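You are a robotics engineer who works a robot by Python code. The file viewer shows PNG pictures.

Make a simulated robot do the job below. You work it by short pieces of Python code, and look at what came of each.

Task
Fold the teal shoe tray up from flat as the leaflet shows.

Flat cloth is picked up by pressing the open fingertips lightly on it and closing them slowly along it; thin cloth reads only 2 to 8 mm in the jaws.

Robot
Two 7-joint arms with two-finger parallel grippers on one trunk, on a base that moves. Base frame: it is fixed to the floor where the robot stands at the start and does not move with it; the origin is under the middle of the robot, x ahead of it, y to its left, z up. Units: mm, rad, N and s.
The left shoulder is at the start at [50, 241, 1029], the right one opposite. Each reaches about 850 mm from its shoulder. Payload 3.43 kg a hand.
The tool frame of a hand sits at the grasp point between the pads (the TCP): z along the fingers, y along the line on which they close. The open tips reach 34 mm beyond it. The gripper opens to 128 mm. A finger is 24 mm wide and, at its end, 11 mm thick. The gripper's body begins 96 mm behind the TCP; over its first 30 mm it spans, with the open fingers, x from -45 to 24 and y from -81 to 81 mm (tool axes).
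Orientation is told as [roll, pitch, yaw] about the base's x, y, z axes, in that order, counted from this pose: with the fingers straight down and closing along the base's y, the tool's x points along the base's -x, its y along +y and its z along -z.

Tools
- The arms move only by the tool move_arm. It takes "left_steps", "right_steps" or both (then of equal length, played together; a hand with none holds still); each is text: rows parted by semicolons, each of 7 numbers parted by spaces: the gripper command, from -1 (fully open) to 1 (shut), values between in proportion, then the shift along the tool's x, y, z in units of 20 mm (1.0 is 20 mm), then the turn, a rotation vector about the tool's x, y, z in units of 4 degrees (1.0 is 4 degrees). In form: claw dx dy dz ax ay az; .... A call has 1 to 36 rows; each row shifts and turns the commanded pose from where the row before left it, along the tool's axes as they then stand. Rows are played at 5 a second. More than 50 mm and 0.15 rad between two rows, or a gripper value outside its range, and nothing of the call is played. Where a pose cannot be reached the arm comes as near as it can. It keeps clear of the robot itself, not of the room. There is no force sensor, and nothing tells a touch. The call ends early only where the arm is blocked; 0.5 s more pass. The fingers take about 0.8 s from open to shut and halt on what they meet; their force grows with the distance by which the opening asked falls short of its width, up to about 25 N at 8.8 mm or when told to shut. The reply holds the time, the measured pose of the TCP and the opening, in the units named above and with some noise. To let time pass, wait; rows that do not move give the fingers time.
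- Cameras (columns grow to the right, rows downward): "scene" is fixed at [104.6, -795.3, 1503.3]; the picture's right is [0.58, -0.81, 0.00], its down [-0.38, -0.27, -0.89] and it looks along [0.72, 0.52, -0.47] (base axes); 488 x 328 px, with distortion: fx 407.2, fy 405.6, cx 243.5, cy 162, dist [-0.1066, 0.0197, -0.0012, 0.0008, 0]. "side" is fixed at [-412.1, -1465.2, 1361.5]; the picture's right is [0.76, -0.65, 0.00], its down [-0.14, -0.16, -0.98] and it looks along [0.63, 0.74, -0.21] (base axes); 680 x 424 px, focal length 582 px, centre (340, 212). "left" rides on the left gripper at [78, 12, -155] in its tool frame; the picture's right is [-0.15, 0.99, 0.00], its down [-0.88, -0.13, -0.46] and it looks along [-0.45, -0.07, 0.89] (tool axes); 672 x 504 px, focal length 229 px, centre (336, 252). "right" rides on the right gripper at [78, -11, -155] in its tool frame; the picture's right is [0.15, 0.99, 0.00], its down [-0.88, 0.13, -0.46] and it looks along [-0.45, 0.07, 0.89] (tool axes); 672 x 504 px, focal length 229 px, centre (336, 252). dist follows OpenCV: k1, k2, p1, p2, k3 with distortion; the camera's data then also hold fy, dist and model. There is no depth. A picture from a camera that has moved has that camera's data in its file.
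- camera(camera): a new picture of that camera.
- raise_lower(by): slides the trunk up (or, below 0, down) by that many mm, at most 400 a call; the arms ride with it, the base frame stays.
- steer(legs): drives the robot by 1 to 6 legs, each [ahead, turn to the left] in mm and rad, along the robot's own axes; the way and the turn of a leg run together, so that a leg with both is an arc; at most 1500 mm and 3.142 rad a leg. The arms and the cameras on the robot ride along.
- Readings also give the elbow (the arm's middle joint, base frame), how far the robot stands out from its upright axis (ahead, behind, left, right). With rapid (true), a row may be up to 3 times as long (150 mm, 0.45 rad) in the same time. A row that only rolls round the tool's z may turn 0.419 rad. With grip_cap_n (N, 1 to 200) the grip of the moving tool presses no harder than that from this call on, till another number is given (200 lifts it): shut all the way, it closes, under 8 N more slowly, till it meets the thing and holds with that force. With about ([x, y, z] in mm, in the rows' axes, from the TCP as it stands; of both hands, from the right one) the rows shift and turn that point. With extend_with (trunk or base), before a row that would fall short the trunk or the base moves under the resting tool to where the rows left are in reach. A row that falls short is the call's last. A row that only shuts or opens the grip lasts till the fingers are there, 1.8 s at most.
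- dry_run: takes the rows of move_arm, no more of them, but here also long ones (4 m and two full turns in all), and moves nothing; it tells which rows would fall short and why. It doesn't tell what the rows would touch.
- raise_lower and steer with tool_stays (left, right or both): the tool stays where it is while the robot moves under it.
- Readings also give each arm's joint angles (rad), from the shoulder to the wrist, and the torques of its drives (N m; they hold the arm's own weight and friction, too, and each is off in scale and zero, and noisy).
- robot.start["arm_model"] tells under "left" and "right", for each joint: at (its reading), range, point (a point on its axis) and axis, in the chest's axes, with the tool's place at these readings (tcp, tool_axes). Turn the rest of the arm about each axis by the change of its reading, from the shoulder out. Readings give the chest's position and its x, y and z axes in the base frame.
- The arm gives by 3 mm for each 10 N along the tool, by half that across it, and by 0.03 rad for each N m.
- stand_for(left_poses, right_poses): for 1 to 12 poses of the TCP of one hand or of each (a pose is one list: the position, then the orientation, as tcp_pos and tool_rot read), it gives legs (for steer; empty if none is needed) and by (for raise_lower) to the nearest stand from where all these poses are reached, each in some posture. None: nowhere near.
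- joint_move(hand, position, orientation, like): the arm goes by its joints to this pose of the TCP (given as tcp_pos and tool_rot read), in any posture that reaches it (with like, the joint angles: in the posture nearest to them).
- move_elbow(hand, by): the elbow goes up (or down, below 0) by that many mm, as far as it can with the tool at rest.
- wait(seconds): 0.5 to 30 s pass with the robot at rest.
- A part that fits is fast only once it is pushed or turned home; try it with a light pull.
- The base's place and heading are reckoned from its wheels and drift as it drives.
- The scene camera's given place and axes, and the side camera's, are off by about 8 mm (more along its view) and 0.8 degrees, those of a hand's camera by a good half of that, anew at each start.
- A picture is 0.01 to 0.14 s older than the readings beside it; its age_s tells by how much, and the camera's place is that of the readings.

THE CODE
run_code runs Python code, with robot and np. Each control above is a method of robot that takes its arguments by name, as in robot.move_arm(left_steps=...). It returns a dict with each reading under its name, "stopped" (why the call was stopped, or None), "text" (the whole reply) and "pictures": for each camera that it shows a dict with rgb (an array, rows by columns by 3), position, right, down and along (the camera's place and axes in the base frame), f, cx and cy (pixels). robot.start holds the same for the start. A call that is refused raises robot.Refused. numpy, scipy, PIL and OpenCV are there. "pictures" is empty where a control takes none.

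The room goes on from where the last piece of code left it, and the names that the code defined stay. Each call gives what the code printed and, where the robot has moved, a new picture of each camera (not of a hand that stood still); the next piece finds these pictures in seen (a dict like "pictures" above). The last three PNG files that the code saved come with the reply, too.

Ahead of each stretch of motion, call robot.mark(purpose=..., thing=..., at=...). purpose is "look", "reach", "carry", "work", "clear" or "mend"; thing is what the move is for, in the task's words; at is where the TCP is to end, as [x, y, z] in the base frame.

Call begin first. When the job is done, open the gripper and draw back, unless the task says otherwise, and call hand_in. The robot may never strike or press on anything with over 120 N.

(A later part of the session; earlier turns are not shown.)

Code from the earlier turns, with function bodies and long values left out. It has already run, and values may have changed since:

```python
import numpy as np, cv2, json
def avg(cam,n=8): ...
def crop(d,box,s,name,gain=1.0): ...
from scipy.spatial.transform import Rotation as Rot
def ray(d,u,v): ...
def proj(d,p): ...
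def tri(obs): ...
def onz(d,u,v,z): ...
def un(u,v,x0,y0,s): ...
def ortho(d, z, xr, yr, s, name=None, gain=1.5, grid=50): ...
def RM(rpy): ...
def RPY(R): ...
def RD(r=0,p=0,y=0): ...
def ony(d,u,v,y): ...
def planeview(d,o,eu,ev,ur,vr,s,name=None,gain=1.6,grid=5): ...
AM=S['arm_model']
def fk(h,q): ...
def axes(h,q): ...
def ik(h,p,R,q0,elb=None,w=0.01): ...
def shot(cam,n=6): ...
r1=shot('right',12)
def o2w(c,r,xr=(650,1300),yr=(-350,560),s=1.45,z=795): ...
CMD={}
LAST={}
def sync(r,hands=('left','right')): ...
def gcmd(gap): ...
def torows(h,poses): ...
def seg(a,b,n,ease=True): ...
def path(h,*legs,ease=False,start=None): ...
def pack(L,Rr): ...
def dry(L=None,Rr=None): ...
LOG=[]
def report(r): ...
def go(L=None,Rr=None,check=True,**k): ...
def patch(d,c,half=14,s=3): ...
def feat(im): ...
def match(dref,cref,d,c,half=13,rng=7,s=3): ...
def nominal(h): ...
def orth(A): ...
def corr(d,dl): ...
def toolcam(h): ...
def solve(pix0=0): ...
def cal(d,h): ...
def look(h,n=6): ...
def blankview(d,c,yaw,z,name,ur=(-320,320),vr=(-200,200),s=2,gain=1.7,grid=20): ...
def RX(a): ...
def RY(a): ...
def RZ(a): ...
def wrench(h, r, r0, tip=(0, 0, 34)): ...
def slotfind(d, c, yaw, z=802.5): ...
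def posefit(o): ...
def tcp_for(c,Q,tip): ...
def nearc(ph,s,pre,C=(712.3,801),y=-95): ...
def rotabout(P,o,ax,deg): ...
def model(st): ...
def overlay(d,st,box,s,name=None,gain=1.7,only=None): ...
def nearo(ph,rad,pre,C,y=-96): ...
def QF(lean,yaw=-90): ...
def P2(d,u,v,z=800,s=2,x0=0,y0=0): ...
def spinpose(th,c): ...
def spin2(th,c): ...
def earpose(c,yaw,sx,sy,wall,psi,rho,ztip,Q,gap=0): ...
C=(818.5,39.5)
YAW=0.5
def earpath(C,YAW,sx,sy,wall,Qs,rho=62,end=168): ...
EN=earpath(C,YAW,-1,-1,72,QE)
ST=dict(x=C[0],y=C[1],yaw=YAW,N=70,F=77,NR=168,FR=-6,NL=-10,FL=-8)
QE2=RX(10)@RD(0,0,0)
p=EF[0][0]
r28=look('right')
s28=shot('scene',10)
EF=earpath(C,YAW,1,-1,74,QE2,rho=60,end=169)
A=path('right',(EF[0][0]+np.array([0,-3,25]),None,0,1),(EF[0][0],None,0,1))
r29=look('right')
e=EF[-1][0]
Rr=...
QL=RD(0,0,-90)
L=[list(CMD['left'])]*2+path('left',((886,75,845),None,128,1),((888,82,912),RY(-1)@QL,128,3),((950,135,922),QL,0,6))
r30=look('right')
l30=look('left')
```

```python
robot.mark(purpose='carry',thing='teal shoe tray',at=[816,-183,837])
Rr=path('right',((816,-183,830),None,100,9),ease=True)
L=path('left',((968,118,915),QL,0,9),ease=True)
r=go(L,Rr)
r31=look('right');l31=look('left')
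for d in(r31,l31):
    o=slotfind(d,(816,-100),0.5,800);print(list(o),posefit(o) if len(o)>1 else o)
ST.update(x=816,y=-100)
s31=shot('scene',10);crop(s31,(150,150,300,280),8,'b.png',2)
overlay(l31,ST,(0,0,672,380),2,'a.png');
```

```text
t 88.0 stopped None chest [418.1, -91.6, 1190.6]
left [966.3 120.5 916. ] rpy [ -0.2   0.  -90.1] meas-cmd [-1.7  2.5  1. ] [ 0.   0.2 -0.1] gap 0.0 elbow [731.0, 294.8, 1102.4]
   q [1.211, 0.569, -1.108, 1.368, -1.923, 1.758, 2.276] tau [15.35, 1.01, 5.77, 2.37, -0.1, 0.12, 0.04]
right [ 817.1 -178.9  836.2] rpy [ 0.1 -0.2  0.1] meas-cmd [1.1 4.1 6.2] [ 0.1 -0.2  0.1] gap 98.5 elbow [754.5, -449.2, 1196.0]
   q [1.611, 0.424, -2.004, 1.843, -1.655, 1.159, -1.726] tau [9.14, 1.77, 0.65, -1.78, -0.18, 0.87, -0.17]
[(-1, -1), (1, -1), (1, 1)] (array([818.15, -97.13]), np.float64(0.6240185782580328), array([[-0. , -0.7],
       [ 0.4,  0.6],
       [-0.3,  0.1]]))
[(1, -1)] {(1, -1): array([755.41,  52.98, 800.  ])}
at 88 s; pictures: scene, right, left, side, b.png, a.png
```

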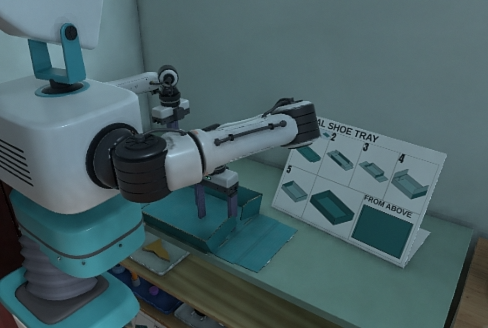

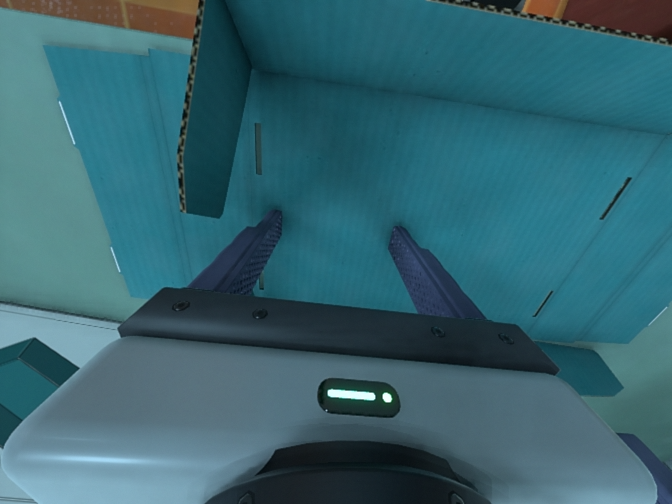

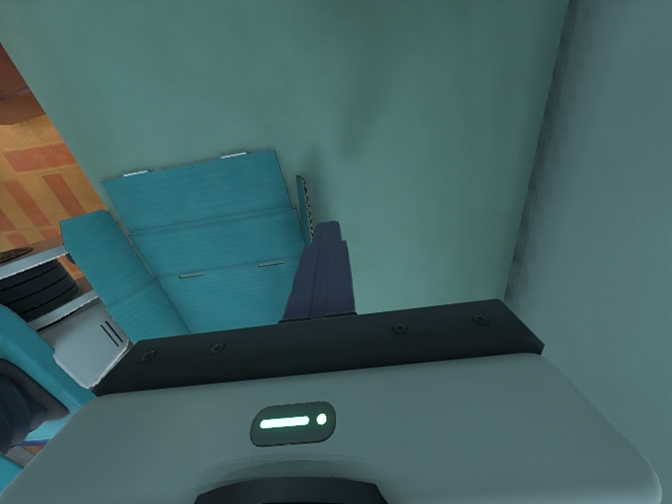

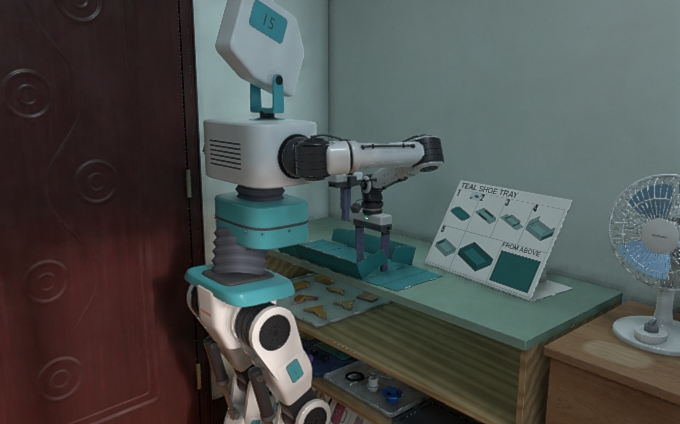

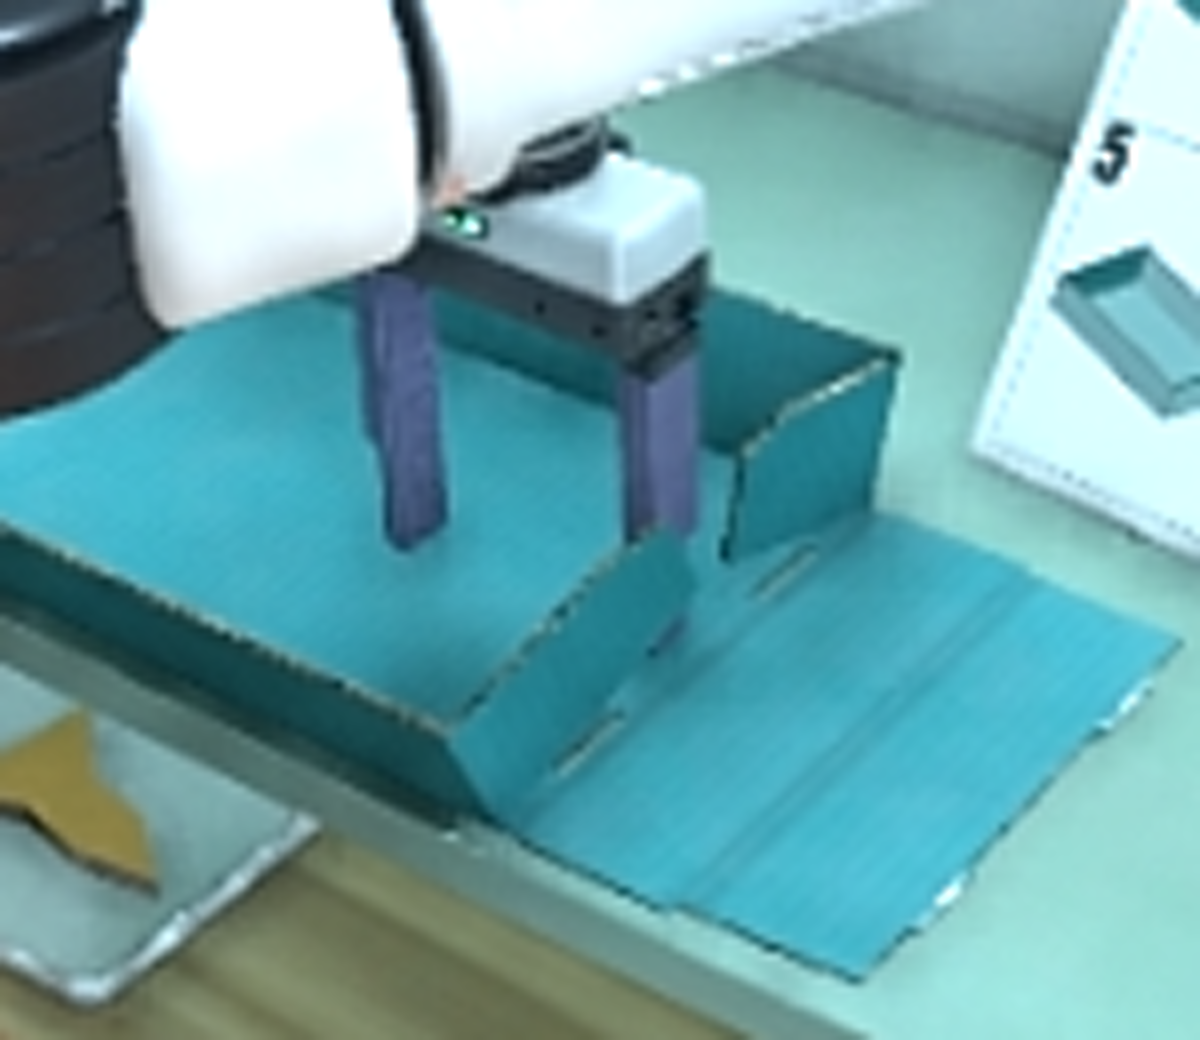

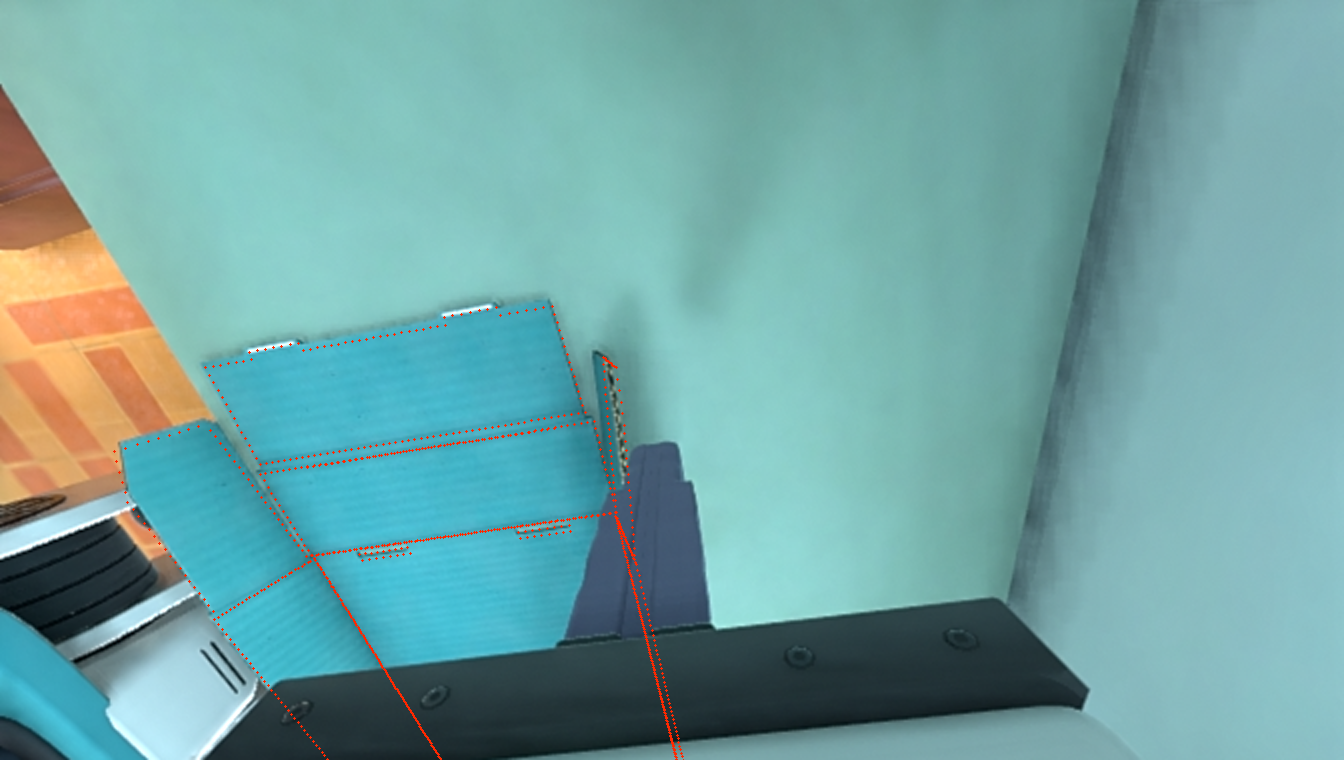

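```python
C=(816,-97.5);YAW=0.6
EFL=earpath(C,YAW,1,1,73,QL,rho=62,end=169)
for p in EFL: p[0]=p[0]+np.array([1.2,-1.2,0])
QL2=RD(0,0,180)
ENL=earpath(C,YAW,-1,1,71,QL2,rho=62,end=170)
print(np.array([p[0] for p in EFL]));print(np.array([p[0] for p in ENL]))
A=path('left',(EFL[0][0]+np.array([0,0,25]),None,0,1),(EFL[0][0],None,0,1))
e=EFL[-1][0];p=ENL[0][0]
B=path('left',(e+np.array([-12,8,28]),RD(0,0,-94),0,1),(e+np.array([-45,35,64]),RD(0,0,-108),0,2),((p[0]+8,p[1],918),QL2,0,9),start=EFL[-1])
if dry(A+EFL[1:]+B+ENL[:10:2]):
    robot.mark(purpose='work',thing='far left ear of the teal shoe tray',at=list(e))
    r=go(A+EFL[1:])
    l32=look('left');overlay(l32,dict(ST,x=816,y=-97.5,F=71,FL=169),(0,0,672,380),2,'a.png');
    robot.mark(purpose='reach',thing='near left ear of the teal shoe tray',at=list(B[-1][0]))
    r=go(B)
    l33=look('left');ST.update(x=816,y=-97.5,FL=86);overlay(l33,ST,(0,0,672,380),2,'b.png');
```

```text
[[971.93 113.26 860.5 ]
 [942.16 121.71 860.5 ]
 [919.34 121.81 863.5 ]
 [895.42 110.99 867.5 ]
 [879.38  90.69 870.5 ]
 [871.88  61.77 870.5 ]
 [874.62  40.63 869.5 ]
 [883.54  21.18 867.5 ]
 [896.65   7.44 865.5 ]
 [909.76  -0.26 864.5 ]
 [909.76  -0.26 864.5 ]]
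[[654.66 110.93 860.5 ]
 [683.76 120.45 860.5 ]
 [706.69 121.77 863.5 ]
 [729.87 113.97 867.5 ]
 [748.07  93.94 870.5 ]
 [757.4   65.   870.5 ]
 [754.34  40.19 869.5 ]
 [746.16  21.21 867.5 ]
 [733.98   7.44 865.5 ]
 [720.18  -1.26 864.5 ]
 [720.18  -1.26 864.5 ]]
left hand would fall short: row 23, 24, 25 (row 23: joint 4 at its end (1 is at the shoulder); short by 8.0 mm and 0.052 rad; another posture of the arm reaches the last pose; with extend_with the robot looks for a place from which the rows are in reach)
at 88 s; pictures: scene, side
```

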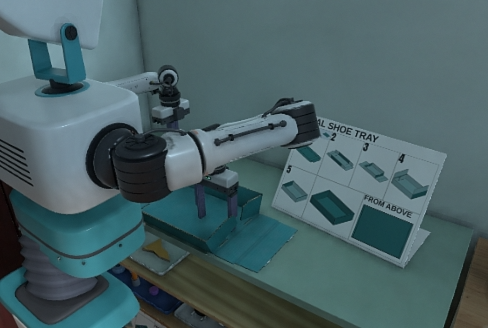

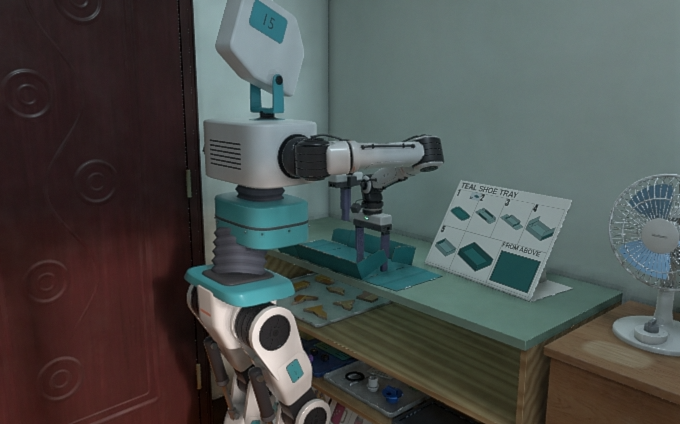

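```python
ENL=earpath(C,YAW,-1,1,71,lambda t:RY(14*max(0,1-1.6*t))@QL2,rho=62,end=170)
for p in ENL: p[0]=p[0]+np.array([.8,-1.2,0])
print(np.array([p[0] for p in ENL]))
p=ENL[0][0]
B=path('left',(e+np.array([-12,8,28]),RD(0,0,-94),0,1),(e+np.array([-45,35,64]),RD(0,0,-108),0,2),((p[0]+6,p[1],916),ENL[0][1],0,9),start=EFL[-1])
if dry(A+EFL[1:]+B+ENL[:10]):
    robot.mark(purpose='work',thing='far left ear of the teal shoe tray',at=list(e))
    r=go(A+EFL[1:])
    l32=look('left');overlay(l32,dict(ST,x=816,y=-97.5,F=71,FL=169),(0,0,672,380),2,'a.png');
    robot.mark(purpose='reach',thing='near left ear of the teal shoe tray',at=list(B[-1][0]))
    r=go(B)
    l33=look('left');ST.update(x=816,y=-97.5,FL=86);overlay(l33,ST,(0,0,672,380),2,'b.png');
```

```text
[[659.31 108.7  859.49]
 [685.24 120.19 859.64]
 [705.44 125.25 862.98]
 [732.3  116.18 867.25]
 [751.06  93.47 870.42]
 [758.74  63.55 870.5 ]
 [755.14  38.99 869.5 ]
 [746.96  20.01 867.5 ]
 [734.78   6.24 865.5 ]
 [720.98  -2.46 864.5 ]
 [720.98  -2.46 864.5 ]]
every row is in reach
t 90.7 stopped None chest [418.0, -91.5, 1190.6]
left [909.1   1.1 865.1] rpy [ -0.2   0.1 -90.1] meas-cmd [-0.7  1.4  0.6] [ 0.1  0.2 -0.1] gap 0.0 elbow [738.2, 246.9, 1066.3]
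   q [1.103, 0.386, -1.187, 1.515, -2.014, 1.728, 2.588] tau [13.7, 0.41, 6.11, 2.99, -0.23, -0.1, 0.1]
right [ 817.8 -179.5  837.6] rpy [ 0.1 -0.1  0.1] meas-cmd [1.8 3.5 7.6] [ 0.1 -0.1  0.1] gap 98.9 elbow [754.5, -449.2, 1196.0]
   q [1.611, 0.426, -2.004, 1.843, -1.653, 1.159, -1.728] tau [8.61, 1.38, 1.17, -1.82, -0.22, 0.51, -0.09]
t 93.5 stopped None chest [419.2, -92.3, 1190.2]
left [664.3 110.8 918.1] rpy [ -0.1 -14.  180. ] meas-cmd [-1.   2.1  2.1] [0.1 0.  0. ] gap 0.0 elbow [640.5, 397.0, 1113.4]
   q [1.1, 1.0, -1.248, 2.407, -1.553, 1.747, 1.4] tau [8.61, 2.1, 4.49, 1.43, 0.33, 0.23, 0.08]
right [ 817.8 -179.6  837.6] rpy [ 0.1 -0.1  0.1] meas-cmd [1.8 3.4 7.6] [ 0.1 -0.1  0.1] gap 99.0 elbow [755.8, -450.3, 1191.9]
   q [1.613, 0.426, -2.002, 1.845, -1.649, 1.161, -1.728] tau [9.3, 0.95, 1.23, -1.37, -0.22, 0.64, -0.04]
at 93 s; pictures: scene, left, side, a.png, b.png
```

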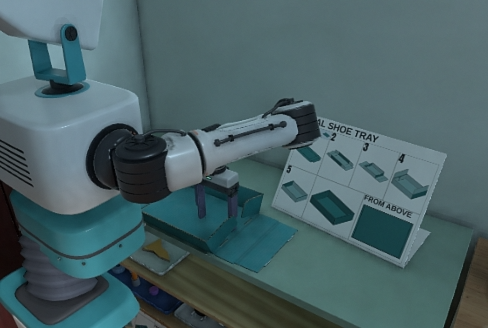

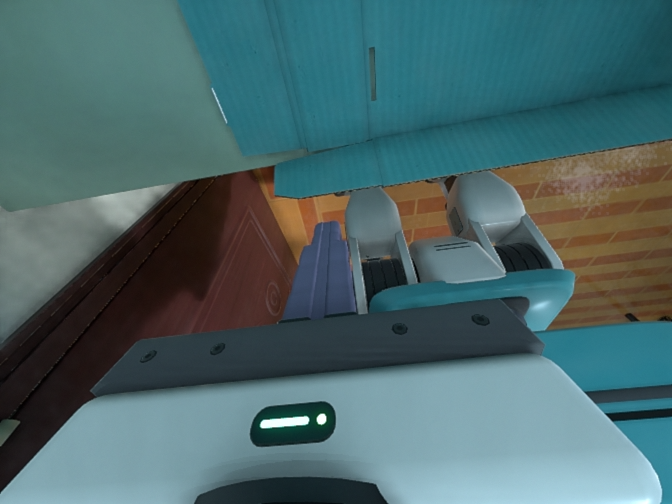

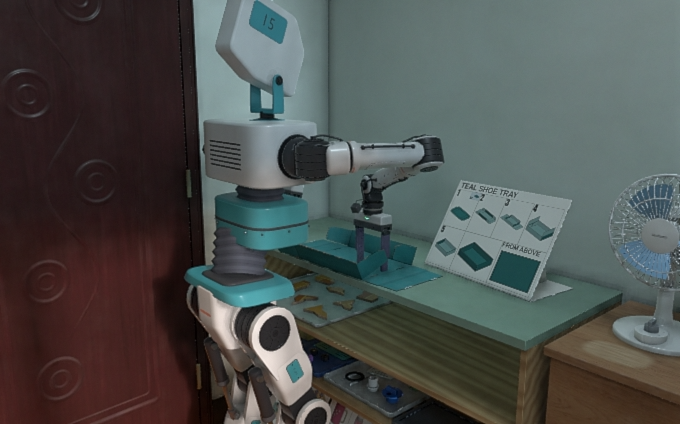

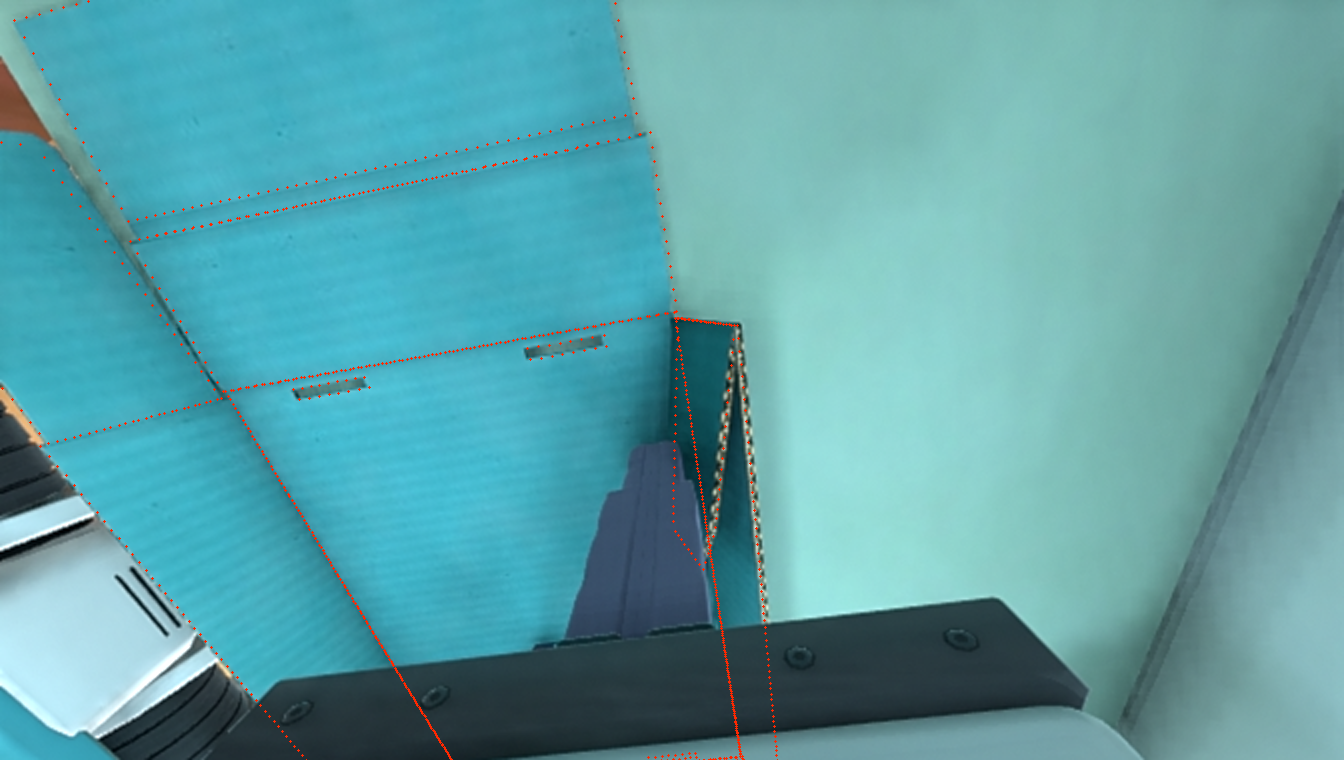

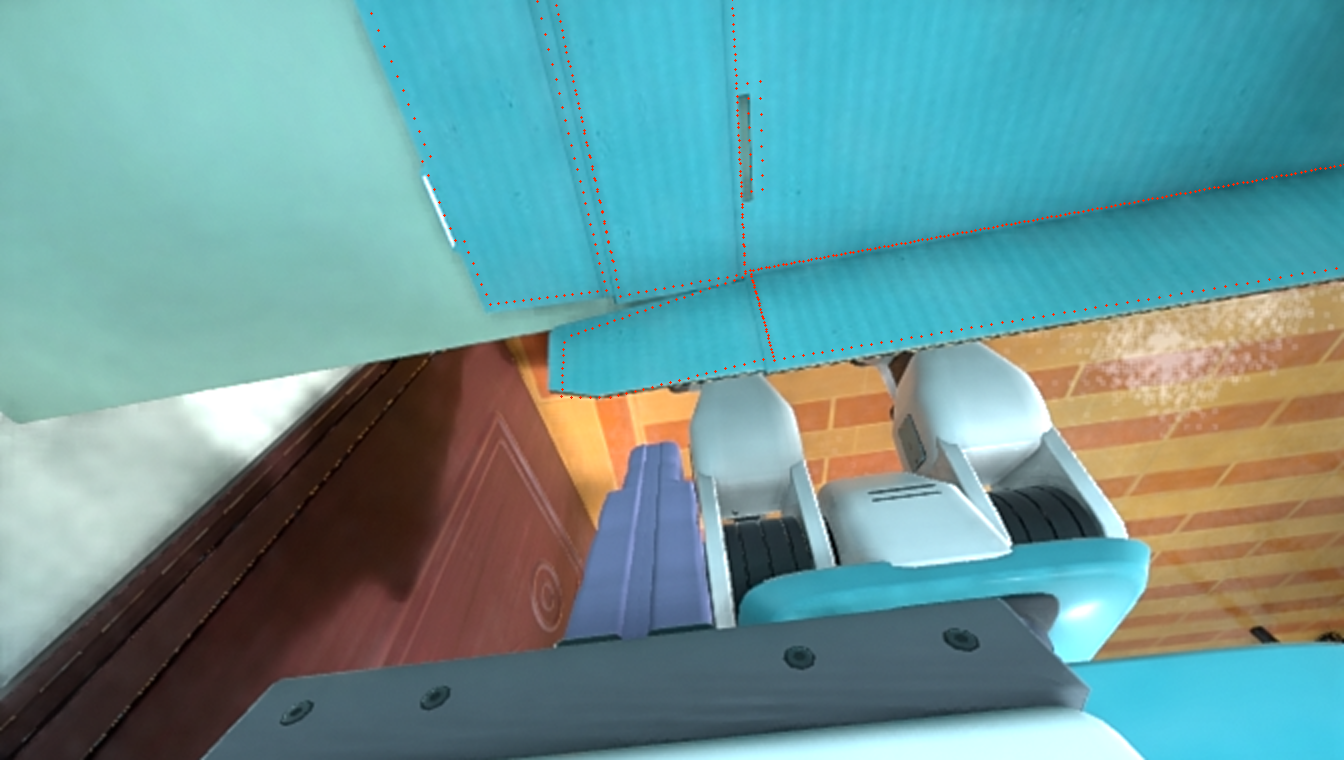

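```python
for p in ENL: p[0]=p[0]+np.array([-1,1.5,0])
A=path('left',(ENL[0][0]+np.array([0,0,25]),None,0,1),(ENL[0][0],None,0,1))
e=ENL[-1][0]
robot.mark(purpose='work',thing='near left ear of the teal shoe tray',at=list(e))
r=go(A+ENL[1:])
l34=look('left');overlay(l34,dict(ST,N=68,NL=169),(0,0,672,380),2,'a.png');
robot.mark(purpose='clear',thing='near left ear of the teal shoe tray',at=list(e+np.array([35,45,66])))
r=go(path('left',(e+np.array([12,8,28]),None,0,1),(e+np.array([35,45,66]),None,0,2)))
l35=look('left');r35=look('right');ST.update(NL=86,N=70);overlay(l35,ST,(0,0,672,380),2,'b.png');
```

```text
t 96.0 stopped None chest [419.1, -92.4, 1190.2]
left [717.7   0.5 865.7] rpy [ -0.1   0.1 179.9] meas-cmd [-2.3  1.5  1.2] [ 0.1 -0.1 -0.1] gap 0.0 elbow [710.0, 298.6, 1061.3]
   q [1.056, 0.574, -1.401, 2.246, -1.986, 1.74, 1.609] tau [9.3, 1.02, 5.18, 3.04, 0.2, 0.03, 0.0]
right [ 817.2 -180.6  836.4] rpy [ 0.1 -0.1  0.1] meas-cmd [1.2 2.4 6.4] [ 0.1 -0.1  0.1] gap 99.3 elbow [755.8, -450.3, 1191.9]
   q [1.613, 0.428, -2.002, 1.845, -1.649, 1.161, -1.728] tau [8.73, 0.73, 1.26, -1.02, -0.22, 0.25, -0.06]
t 97.1 stopped None chest [419.2, -92.5, 1190.7]
left [754.1  45.4 932. ] rpy [  0.1   0.  180. ] meas-cmd [-0.9  1.4  1.5] [-0.1  0.  -0. ] gap 0.0 elbow [706.5, 338.6, 1117.6]
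   q [1.25, 0.733, -1.311, 2.243, -1.731, 1.749, 1.475] tau [10.85, 0.84, 5.37, 0.98, -0.09, 0.17, 0.05]
right [ 817.2 -180.6  836.4] rpy [ 0.1 -0.1  0.1] meas-cmd [1.2 2.4 6.4] [ 0.1 -0.1  0.1] gap 99.3 elbow [754.6, -450.5, 1192.1]
   q [1.613, 0.428, -2.004, 1.845, -1.651, 1.161, -1.728] tau [9.36, 0.82, 0.86, -1.39, -0.21, 0.43, -0.01]
at 97 s; pictures: scene, left, side, a.png, b.png
```

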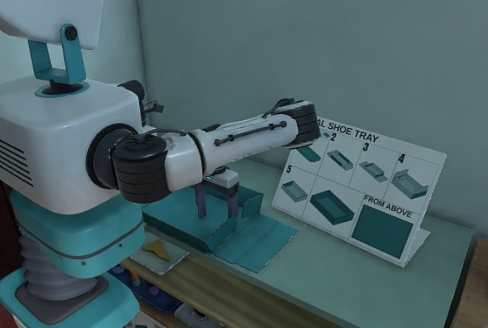

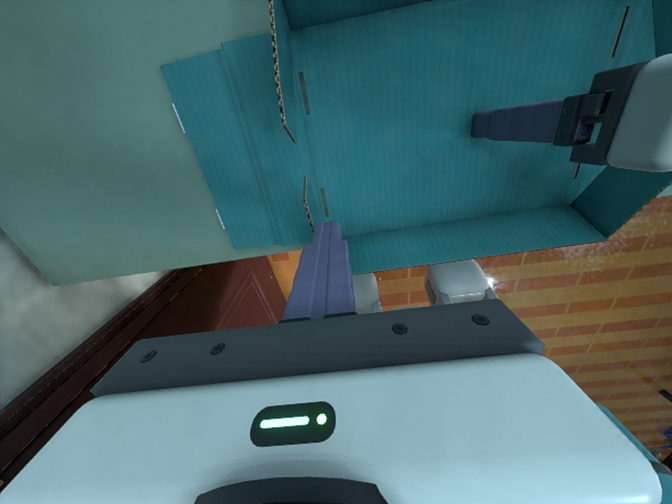

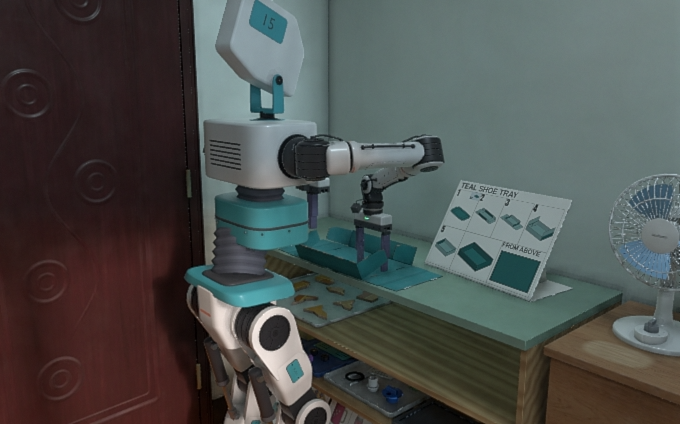

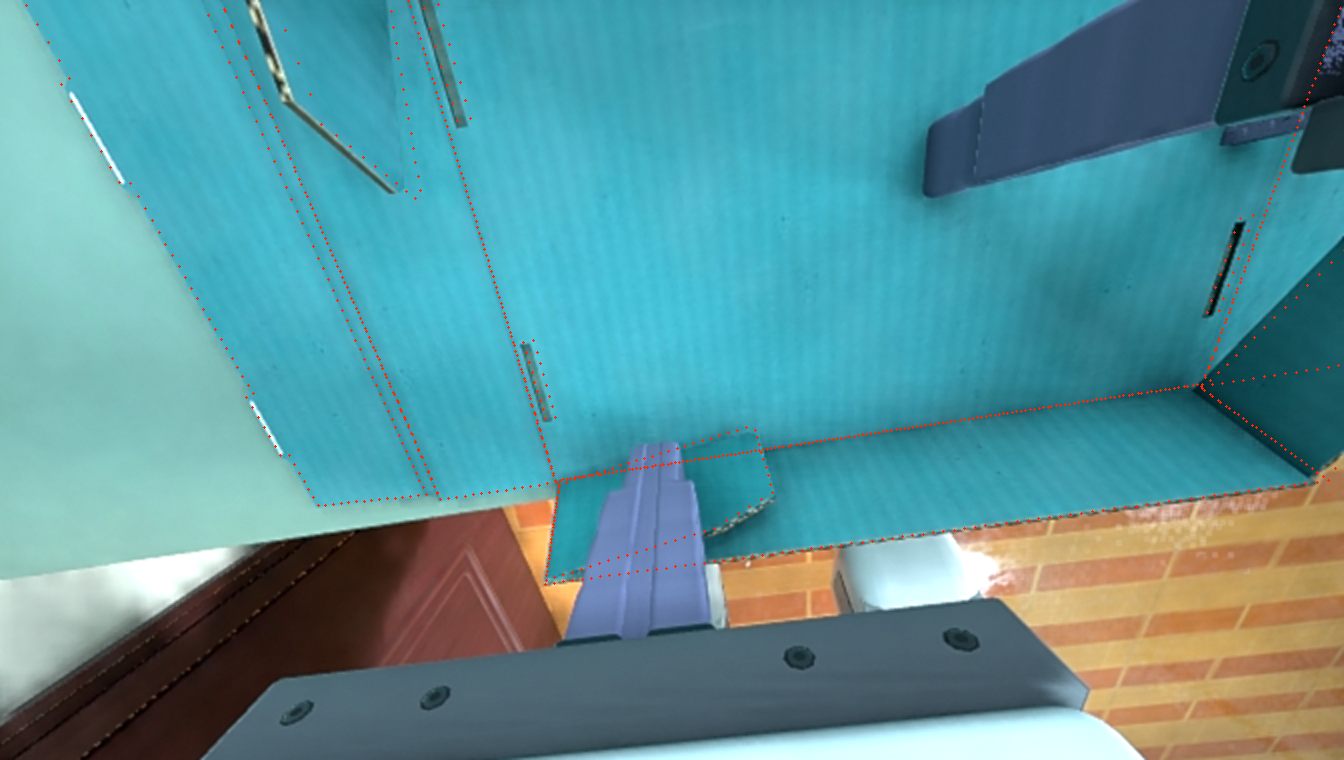

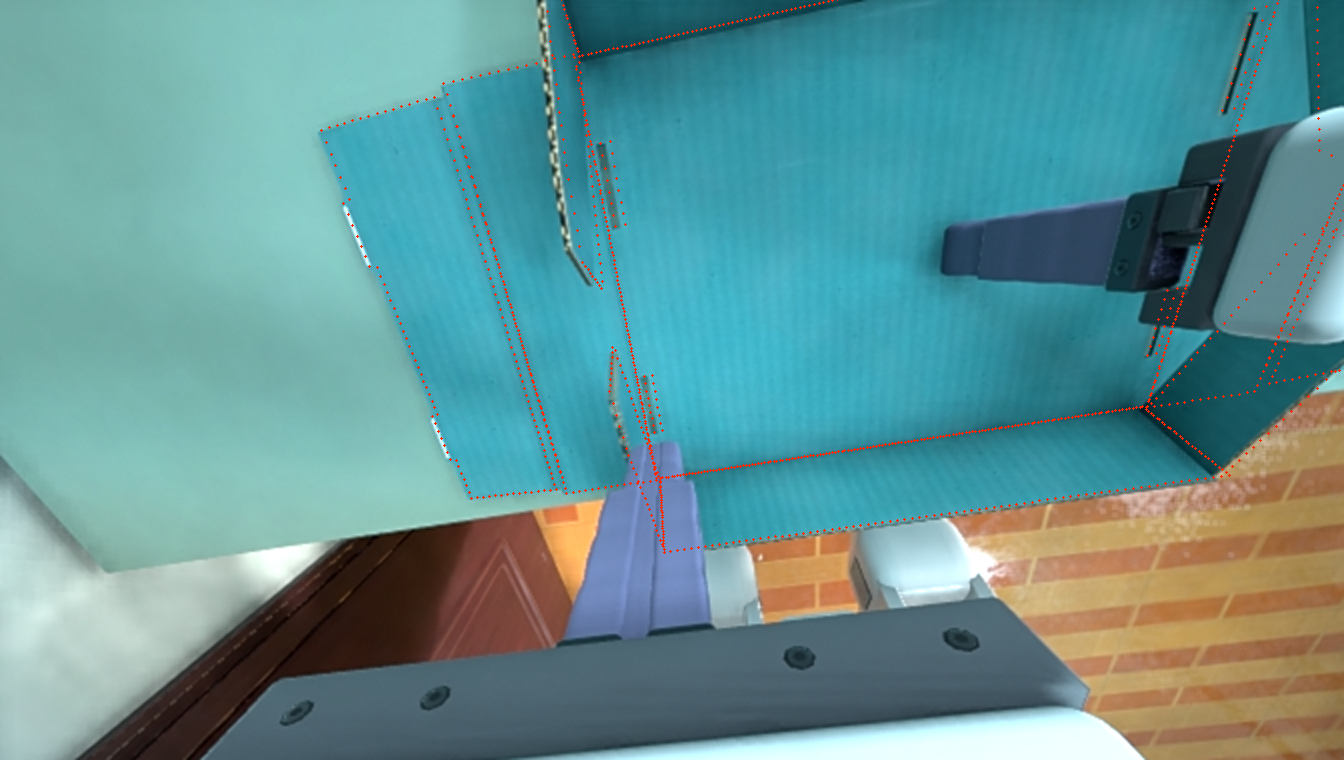

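```python
print([P2(l35,u,v,797) for u,v in((108,572),(605,499))],[P2(r31,u,v,797,1) for u,v in((0,13),(190,38))])
def chestT(r): return np.array(r['chest position'],float),np.array(r['chest axes']).T
def simik(h,q,poses,r,W=np.ones(7),sub=4,kn=0,qn=None):
    c,A=chestT(r);q=np.array(q,float);rg=np.array(AM[h]['range']);out=[]
    P,R,_=fk(h,q);cur=[A@P+c,A@R,0]
    for ps in poses:
        for tp in seg(cur,ps,sub,False):
            for it in range(2):
                P,R,pts=fk(h,q);ax=axes(h,q)
                J=np.vstack([np.cross(ax,P-pts).T/1000,ax.T])
                e=np.r_[(A.T@(tp[0]-c)-P)/1000,Rot.from_matrix(A.T@tp[1]@R.T).as_rotvec()]
                w=W.copy()
                for k in range(3):
                    Jp=(J*w).T@np.linalg.inv((J*w)@J.T+1e-6*np.eye(6));dq=Jp@e
                    if kn and it==0: dq=dq+(np.eye(7)-Jp@J)@(kn*(qn-q))
                    bad=(q+dq<rg[:,0])|(q+dq>rg[:,1])
                    if not bad.any(): break
                    w[bad]=1e-6
                q=np.clip(q+dq,rg[:,0],rg[:,1])
        cur=ps;out.append((q.copy(),A@fk(h,q)[2][3]+c))
    return out
for h in('left','right'):
  for i in range(1,len(LOG)):
    a,ca=LOG[i-1];b,cb=LOG[i]
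    if np.linalg.norm(ca[h][0]-cb[h][0])>60 and Rot.from_matrix(ca[h][1].T@cb[h][1]).magnitude()<2.5:
        ps=seg([np.array(a[h+'_tcp_pos']),RM(a[h+'_tool_rot']),0],[np.array(b[h+'_tcp_pos']),RM(b[h+'_tool_rot']),0],5,False)
        o=simik(h,a[h+'_joint angles'],ps,b,sub=2)
        print(h,i,'elbow',np.round(b[h+'_elbow']),'pred-real',(o[-1][1]-b[h+'_elbow']).round())
```

```text
[array([690.16, 490.25, 797.  ]), array([693.96,  97.74, 797.  ])] [array([ 705.22, -409.34,  797.  ]), array([ 700.88, -292.91,  797.  ])]
left 1 elbow [ 736.  298. 1127.] pred-real [ 0. -4. -1.]
left 2 elbow [ 680.  372. 1123.] pred-real [-2. -1. -1.]
left 14 elbow [ 743.  286. 1132.] pred-real [-2.  3. -6.]
left 15 elbow [ 735.  275. 1090.] pred-real [ 3. -0. -1.]
left 18 elbow [ 752.  254. 1106.] pred-real [-1.  0.  3.]
left 19 elbow [ 731.  297. 1095.] pred-real [-1. -3.  3.]
left 20 elbow [ 710.  309. 1078.] pred-real [ 1.  2. -2.]
left 29 elbow [ 716.  318. 1100.] pred-real [ -1.  -9. -18.]
left 31 elbow [ 738.  247. 1066.] pred-real [-0. -2. -1.]
left 32 elbow [ 640.  397. 1113.] pred-real [ -4.  -3. -18.]
left 33 elbow [ 710.  299. 1061.] pred-real [ 3. -0.  3.]
left 34 elbow [ 706.  339. 1118.] pred-real [ -3.  -3. -14.]
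right 2 elbow [ 774. -332. 1214.] pred-real [ 2.  0. -0.]
right 7 elbow [ 762. -275. 1253.] pred-real [ 3. -5. -3.]
right 10 elbow [ 754. -336. 1307.] pred-real [-2. -1. -1.]
right 12 elbow [ 760. -339. 1287.] pred-real [-3. -2.  4.]
right 13 elbow [ 750. -330. 1315.] pred-real [ 0.  2. -1.]
right 14 elbow [ 765. -253. 1162.] pred-real [0. 1. 4.]
right 18 elbow [ 686. -522. 1305.] pred-real [-4. 29. 40.]
right 22 elbow [ 763. -247. 1240.] pred-real [-2. -3. -7.]
right 24 elbow [ 772. -305. 1232.] pred-real [-2.  1.  1.]
right 25 elbow [ 765. -301. 1265.] pred-real [-1.  1.  4.]
right 26 elbow [ 780. -332. 1212.] pred-real [-3. -4. -5.]
right 27 elbow [ 762. -435. 1188.] pred-real [-1.  4. 14.]
right 28 elbow [ 777. -366. 1172.] pred-real [-4.  1. -5.]
right 29 elbow [ 775. -318. 1173.] pred-real [ 0. -3.  3.]
right 30 elbow [ 754. -449. 1196.] pred-real [-0.  2. -3.]
at 97 s; pictures: none, as the robot has not moved
```

```python
Z0=801.7
class End:
    def __init__(s,sy,C,yaw,base):
        s.sy=sy;s.Rw=RZ(yaw);s.o=np.array([C[0],C[1],Z0])+s.Rw@np.array([0,sy*157.5,0]);s.eu=s.Rw@np.array([0,sy,0.]);s.ex=s.Rw@np.array([1.,0,0]);s.base=base;s.off=np.zeros(3)
    def Q(s,lam): return s.Rw@RX(-s.sy*lam)@s.base
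    def W(s,u,z,x): return s.o+u*s.eu+x*s.ex+np.array([0,0,z])
    def Pi(s,u,z,x,lam,g): Q=s.Q(lam);return [s.W(u,z,x)-Q@np.array([0,g/2,34])-s.off,Q,g]
    def Bi(s,u,z,x,lam,g): Q=s.Q(lam);return [s.W(u,z,x)-Q@np.array([0,g/2+10.5,34])-s.off,Q,g]
    def ramp(s,al,sl,pre,x,lam,g):
        a=np.radians(al);t=np.radians(lam)
        E=130*np.array([np.cos(a),np.sin(a)])+1.5*np.array([np.sin(a),-np.cos(a)])+sl*np.array([-np.sin(t),-np.cos(t)])+pre*np.array([-np.cos(t),np.sin(t)])
        return s.Bi(E[0],E[1],x,lam,g)
    def loc(s,p): d=np.array(p)-s.o;return np.array([d@s.eu,d[2],d@s.ex])
r=LAST['r']
for lam in(20,25,30):
  for dz in(0,-60):
    E=End(1,(770,-97.5),0.6,QL2)
    ps=[E.Bi(150,40,-93,lam,0),E.ramp(0,25,-5,-93,lam,0)]+[E.ramp(a,20,3,-93+max(0,a-30)*1.2,lam,0) for a in(15,30,45,60)]+[E.Bi(0,113,-30,lam,70),E.Pi(-50,66,-30,20,62),E.Pi(-8,12,-30,0,10)]
    q0=np.array(r['left_joint angles'])
    if dz:
        c,A=chestT(r);P,R,pts=fk('left',q0);q0,_,_=ik('left',P,R,q0,elb=pts[3]+[0,-25,dz*1.2],w=.02)
    o=simik('left',q0,ps,r,sub=8)
    print(lam,dz,[tuple(e.round().astype(int).tolist()) for q,e in o])
print(np.array([q for q,e in o]))
```

```text
20 0 [(443, 456, 1222), (484, 458, 1184), (472, 459, 1197), (468, 458, 1202), (489, 458, 1188), (524, 454, 1170), (565, 442, 1151), (620, 408, 1108), (680, 352, 1083)]
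20 -60 [(465, 451, 1259), (488, 458, 1189), (482, 458, 1213), (479, 457, 1223), (491, 458, 1193), (520, 451, 1142), (560, 431, 1098), (599, 389, 1041), (647, 335, 1015)]
25 0 [(439, 455, 1227), (479, 459, 1189), (465, 458, 1204), (459, 458, 1210), (476, 459, 1197), (507, 456, 1178), (547, 447, 1156), (621, 408, 1108), (680, 352, 1083)]
25 -60 [(464, 450, 1265), (486, 458, 1196), (480, 457, 1224), (475, 455, 1238), (483, 458, 1214), (504, 456, 1165), (540, 440, 1111), (599, 388, 1040), (647, 335, 1015)]
30 0 [(438, 454, 1229), (477, 459, 1190), (462, 458, 1207), (453, 457, 1215), (467, 458, 1204), (494, 458, 1186), (532, 451, 1161), (621, 408, 1109), (680, 352, 1083)]
30 -60 [(464, 450, 1265), (485, 458, 1198), (478, 456, 1229), (473, 454, 1246), (478, 456, 1229), (494, 458, 1187), (524, 447, 1125), (599, 389, 1041), (647, 335, 1015)]
[[ 0.3   1.87 -0.97  2.21 -1.03  0.73  0.03]
 [ 0.19  1.64 -0.96  2.15 -1.32  0.65  0.21]
 [ 0.23  1.74 -0.92  2.25 -1.27  0.68  0.26]
 [ 0.27  1.79 -0.87  2.33 -1.24  0.72  0.33]
 [ 0.31  1.73 -0.75  2.35 -1.27  0.85  0.48]
 [ 0.36  1.58 -0.63  2.36 -1.35  1.02  0.67]
 [ 0.45  1.35 -0.61  2.3  -1.47  1.2   0.8 ]
 [ 0.62  0.94 -0.83  2.33 -1.87  1.51  1.16]
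 [ 0.74  0.71 -1.08  2.24 -2.12  1.84  1.32]]
at 97 s; pictures: none, as the robot has not moved
```

```python
for yc in(-200,-250,-290,-330):
  for lam in(20,25):
    E=End(1,(770,yc),0.6,QL2)
    ps=[E.Bi(150,40,-93,lam,0),E.ramp(0,25,-5,-93,lam,0)]+[E.ramp(a,20,3,-93+max(0,a-30)*1.2,lam,0) for a in(15,30,45,60)]+[E.Bi(0,113,-30,lam,70),E.Pi(-50,66,-30,20,62),E.Pi(-8,12,-30,0,10)]
    o=simik('left',r['left_joint angles'],ps,r,sub=8)
    print(yc,lam,[tuple(e.round().astype(int).tolist()) for q,e in o],'q4max %.2f'%max(q[3] for q,e in o))
print(np.array([q for q,e in o]))
print('leaflet foot',onz(r1,104,191,797),onz(cal(r1,'right'),104,191,797),onz(cal(r1,'right'),304,233,797))
```

```text
-200 20 [(515, 454, 1163), (546, 441, 1119), (550, 442, 1128), (566, 439, 1137), (600, 428, 1147), (637, 407, 1146), (667, 385, 1143), (712, 328, 1111), (752, 253, 1109)] q4max 2.51
-200 25 [(499, 457, 1175), (534, 446, 1128), (533, 448, 1139), (540, 447, 1141), (570, 437, 1130), (608, 418, 1118), (640, 395, 1107), (699, 324, 1073), (737, 254, 1070)] q4max 2.51
-250 20 [(568, 437, 1128), (588, 417, 1086), (599, 415, 1095), (619, 407, 1104), (649, 389, 1108), (681, 363, 1110), (704, 338, 1110), (731, 278, 1080), (758, 204, 1084)] q4max 2.51
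-250 25 [(542, 446, 1136), (567, 426, 1089), (575, 426, 1098), (591, 421, 1101), (621, 404, 1098), (656, 378, 1094), (682, 354, 1090), (726, 275, 1065), (752, 204, 1069)] q4max 2.51
-290 20 [(611, 411, 1102), (621, 389, 1062), (636, 383, 1072), (655, 372, 1077), (682, 350, 1083), (709, 321, 1089), (726, 296, 1092), (742, 236, 1066), (759, 164, 1075)] q4max 2.50
-290 25 [(581, 426, 1104), (595, 401, 1059), (608, 398, 1067), (627, 389, 1070), (656, 367, 1071), (687, 338, 1073), (706, 314, 1072), (737, 234, 1054), (755, 164, 1064)] q4max 2.51
-330 20 [(643, 377, 1069), (642, 354, 1032), (660, 344, 1041), (680, 329, 1047), (704, 305, 1056), (726, 275, 1064), (739, 251, 1070), (745, 193, 1049), (754, 124, 1062)] q4max 2.49
-330 25 [(619, 396, 1074), (623, 370, 1034), (639, 363, 1042), (659, 350, 1047), (686, 326, 1053), (711, 296, 1059), (725, 273, 1062), (745, 193, 1050), (754, 124, 1063)] q4max 2.49
[[ 0.87  0.99 -1.35  2.49 -2.05  1.2   1.45]
 [ 0.75  0.87 -1.46  2.33 -2.26  1.12  1.45]
 [ 0.82  0.84 -1.4   2.41 -2.17  1.22  1.52]
 [ 0.89  0.78 -1.36  2.45 -2.1   1.31  1.59]
 [ 0.97  0.68 -1.31  2.4  -2.    1.37  1.63]
 [ 1.04  0.57 -1.28  2.31 -1.94  1.42  1.65]
 [ 1.08  0.48 -1.27  2.18 -1.92  1.42  1.61]
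 [ 1.08  0.22 -1.39  1.96 -2.03  1.45  1.67]
 [ 1.14 -0.   -1.53  1.7  -1.99  1.67  1.69]]
leaflet foot [ 938.62 -682.26  797.  ] [ 936.42 -683.98  797.  ] [ 978.65 -260.75  797.  ]
at 97 s; pictures: none, as the robot has not moved
```

```python
E=End(1,(774,-320),0.7,QL2)
robot.mark(purpose='carry',thing='teal shoe tray',at=[775,-403,837])
Rr=path('right',((773,-405.5,829.5),None,100,13),ease=True)+[[np.array([773.5,-403.5,826]),CMD['right'][1],100],[np.array([774,-402.5,823]),CMD['right'][1],100]]
t=E.Bi(150,35,-90,22,0)
L=path('left',((735,15,925),E.Q(7),0,7),(t[0],t[1],0,8))
o=simik('left',r['left_joint angles'],L,r,sub=2);print([tuple(e.round().astype(int).tolist()) for q,e in o][::2])
r=go(L,Rr)
if r:
    BASE_L=r
    r36=look('right');l36=look('left')
    for d in(r36,l36):
        o=slotfind(d,(774,-320),0.7,800);print(list(o),posefit(o) if len(o)>1 else o)
    ST.update(x=774,y=-320,yaw=.7,FL=83,NL=84,FR=88)
    overlay(l36,ST,(0,0,672,380),2,'a.png');
```

```text
[(707, 337, 1116), (705, 337, 1112), (704, 337, 1109), (702, 338, 1105), (685, 352, 1095), (666, 367, 1086), (646, 380, 1080), (624, 393, 1076)]
t 100.9 stopped None chest [417.9, -92.4, 1187.6]
left [678.   10.1 864.9] rpy [  21.9   -0.1 -179.2] meas-cmd [-2.   1.3  0.6] [0.1 0.1 0.1] gap 0.0 elbow [624.6, 394.0, 1073.2]
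   q [0.892, 0.979, -1.344, 2.48, -2.026, 1.264, 1.461] tau [6.96, 3.45, 4.54, 3.6, -0.08, -0.41, 0.0]
right [ 776.5 -402.1  836.5] rpy [ 0.  -0.3  0.3] meas-cmd [ 2.5  0.4 13.5] [ 0.  -0.3  0.3] gap 98.7 elbow [600.9, -614.8, 1193.3]
   q [1.707, 1.164, -2.145, 2.101, -1.763, 1.155, -2.194] tau [1.51, -1.65, -1.53, -1.83, -0.12, -0.86, -0.06]
[(-1, -1), (1, -1), (1, 1)] (array([ 777.44, -317.58]), np.float64(0.2922090105403589), array([[-0. , -0.5],
       [ 0.2,  0.5],
       [-0.1,  0. ]]))
[(1, -1)] {(1, -1): array([ 715.44, -162.91,  800.  ])}
at 101 s; pictures: scene, right, left, side, a.png
```

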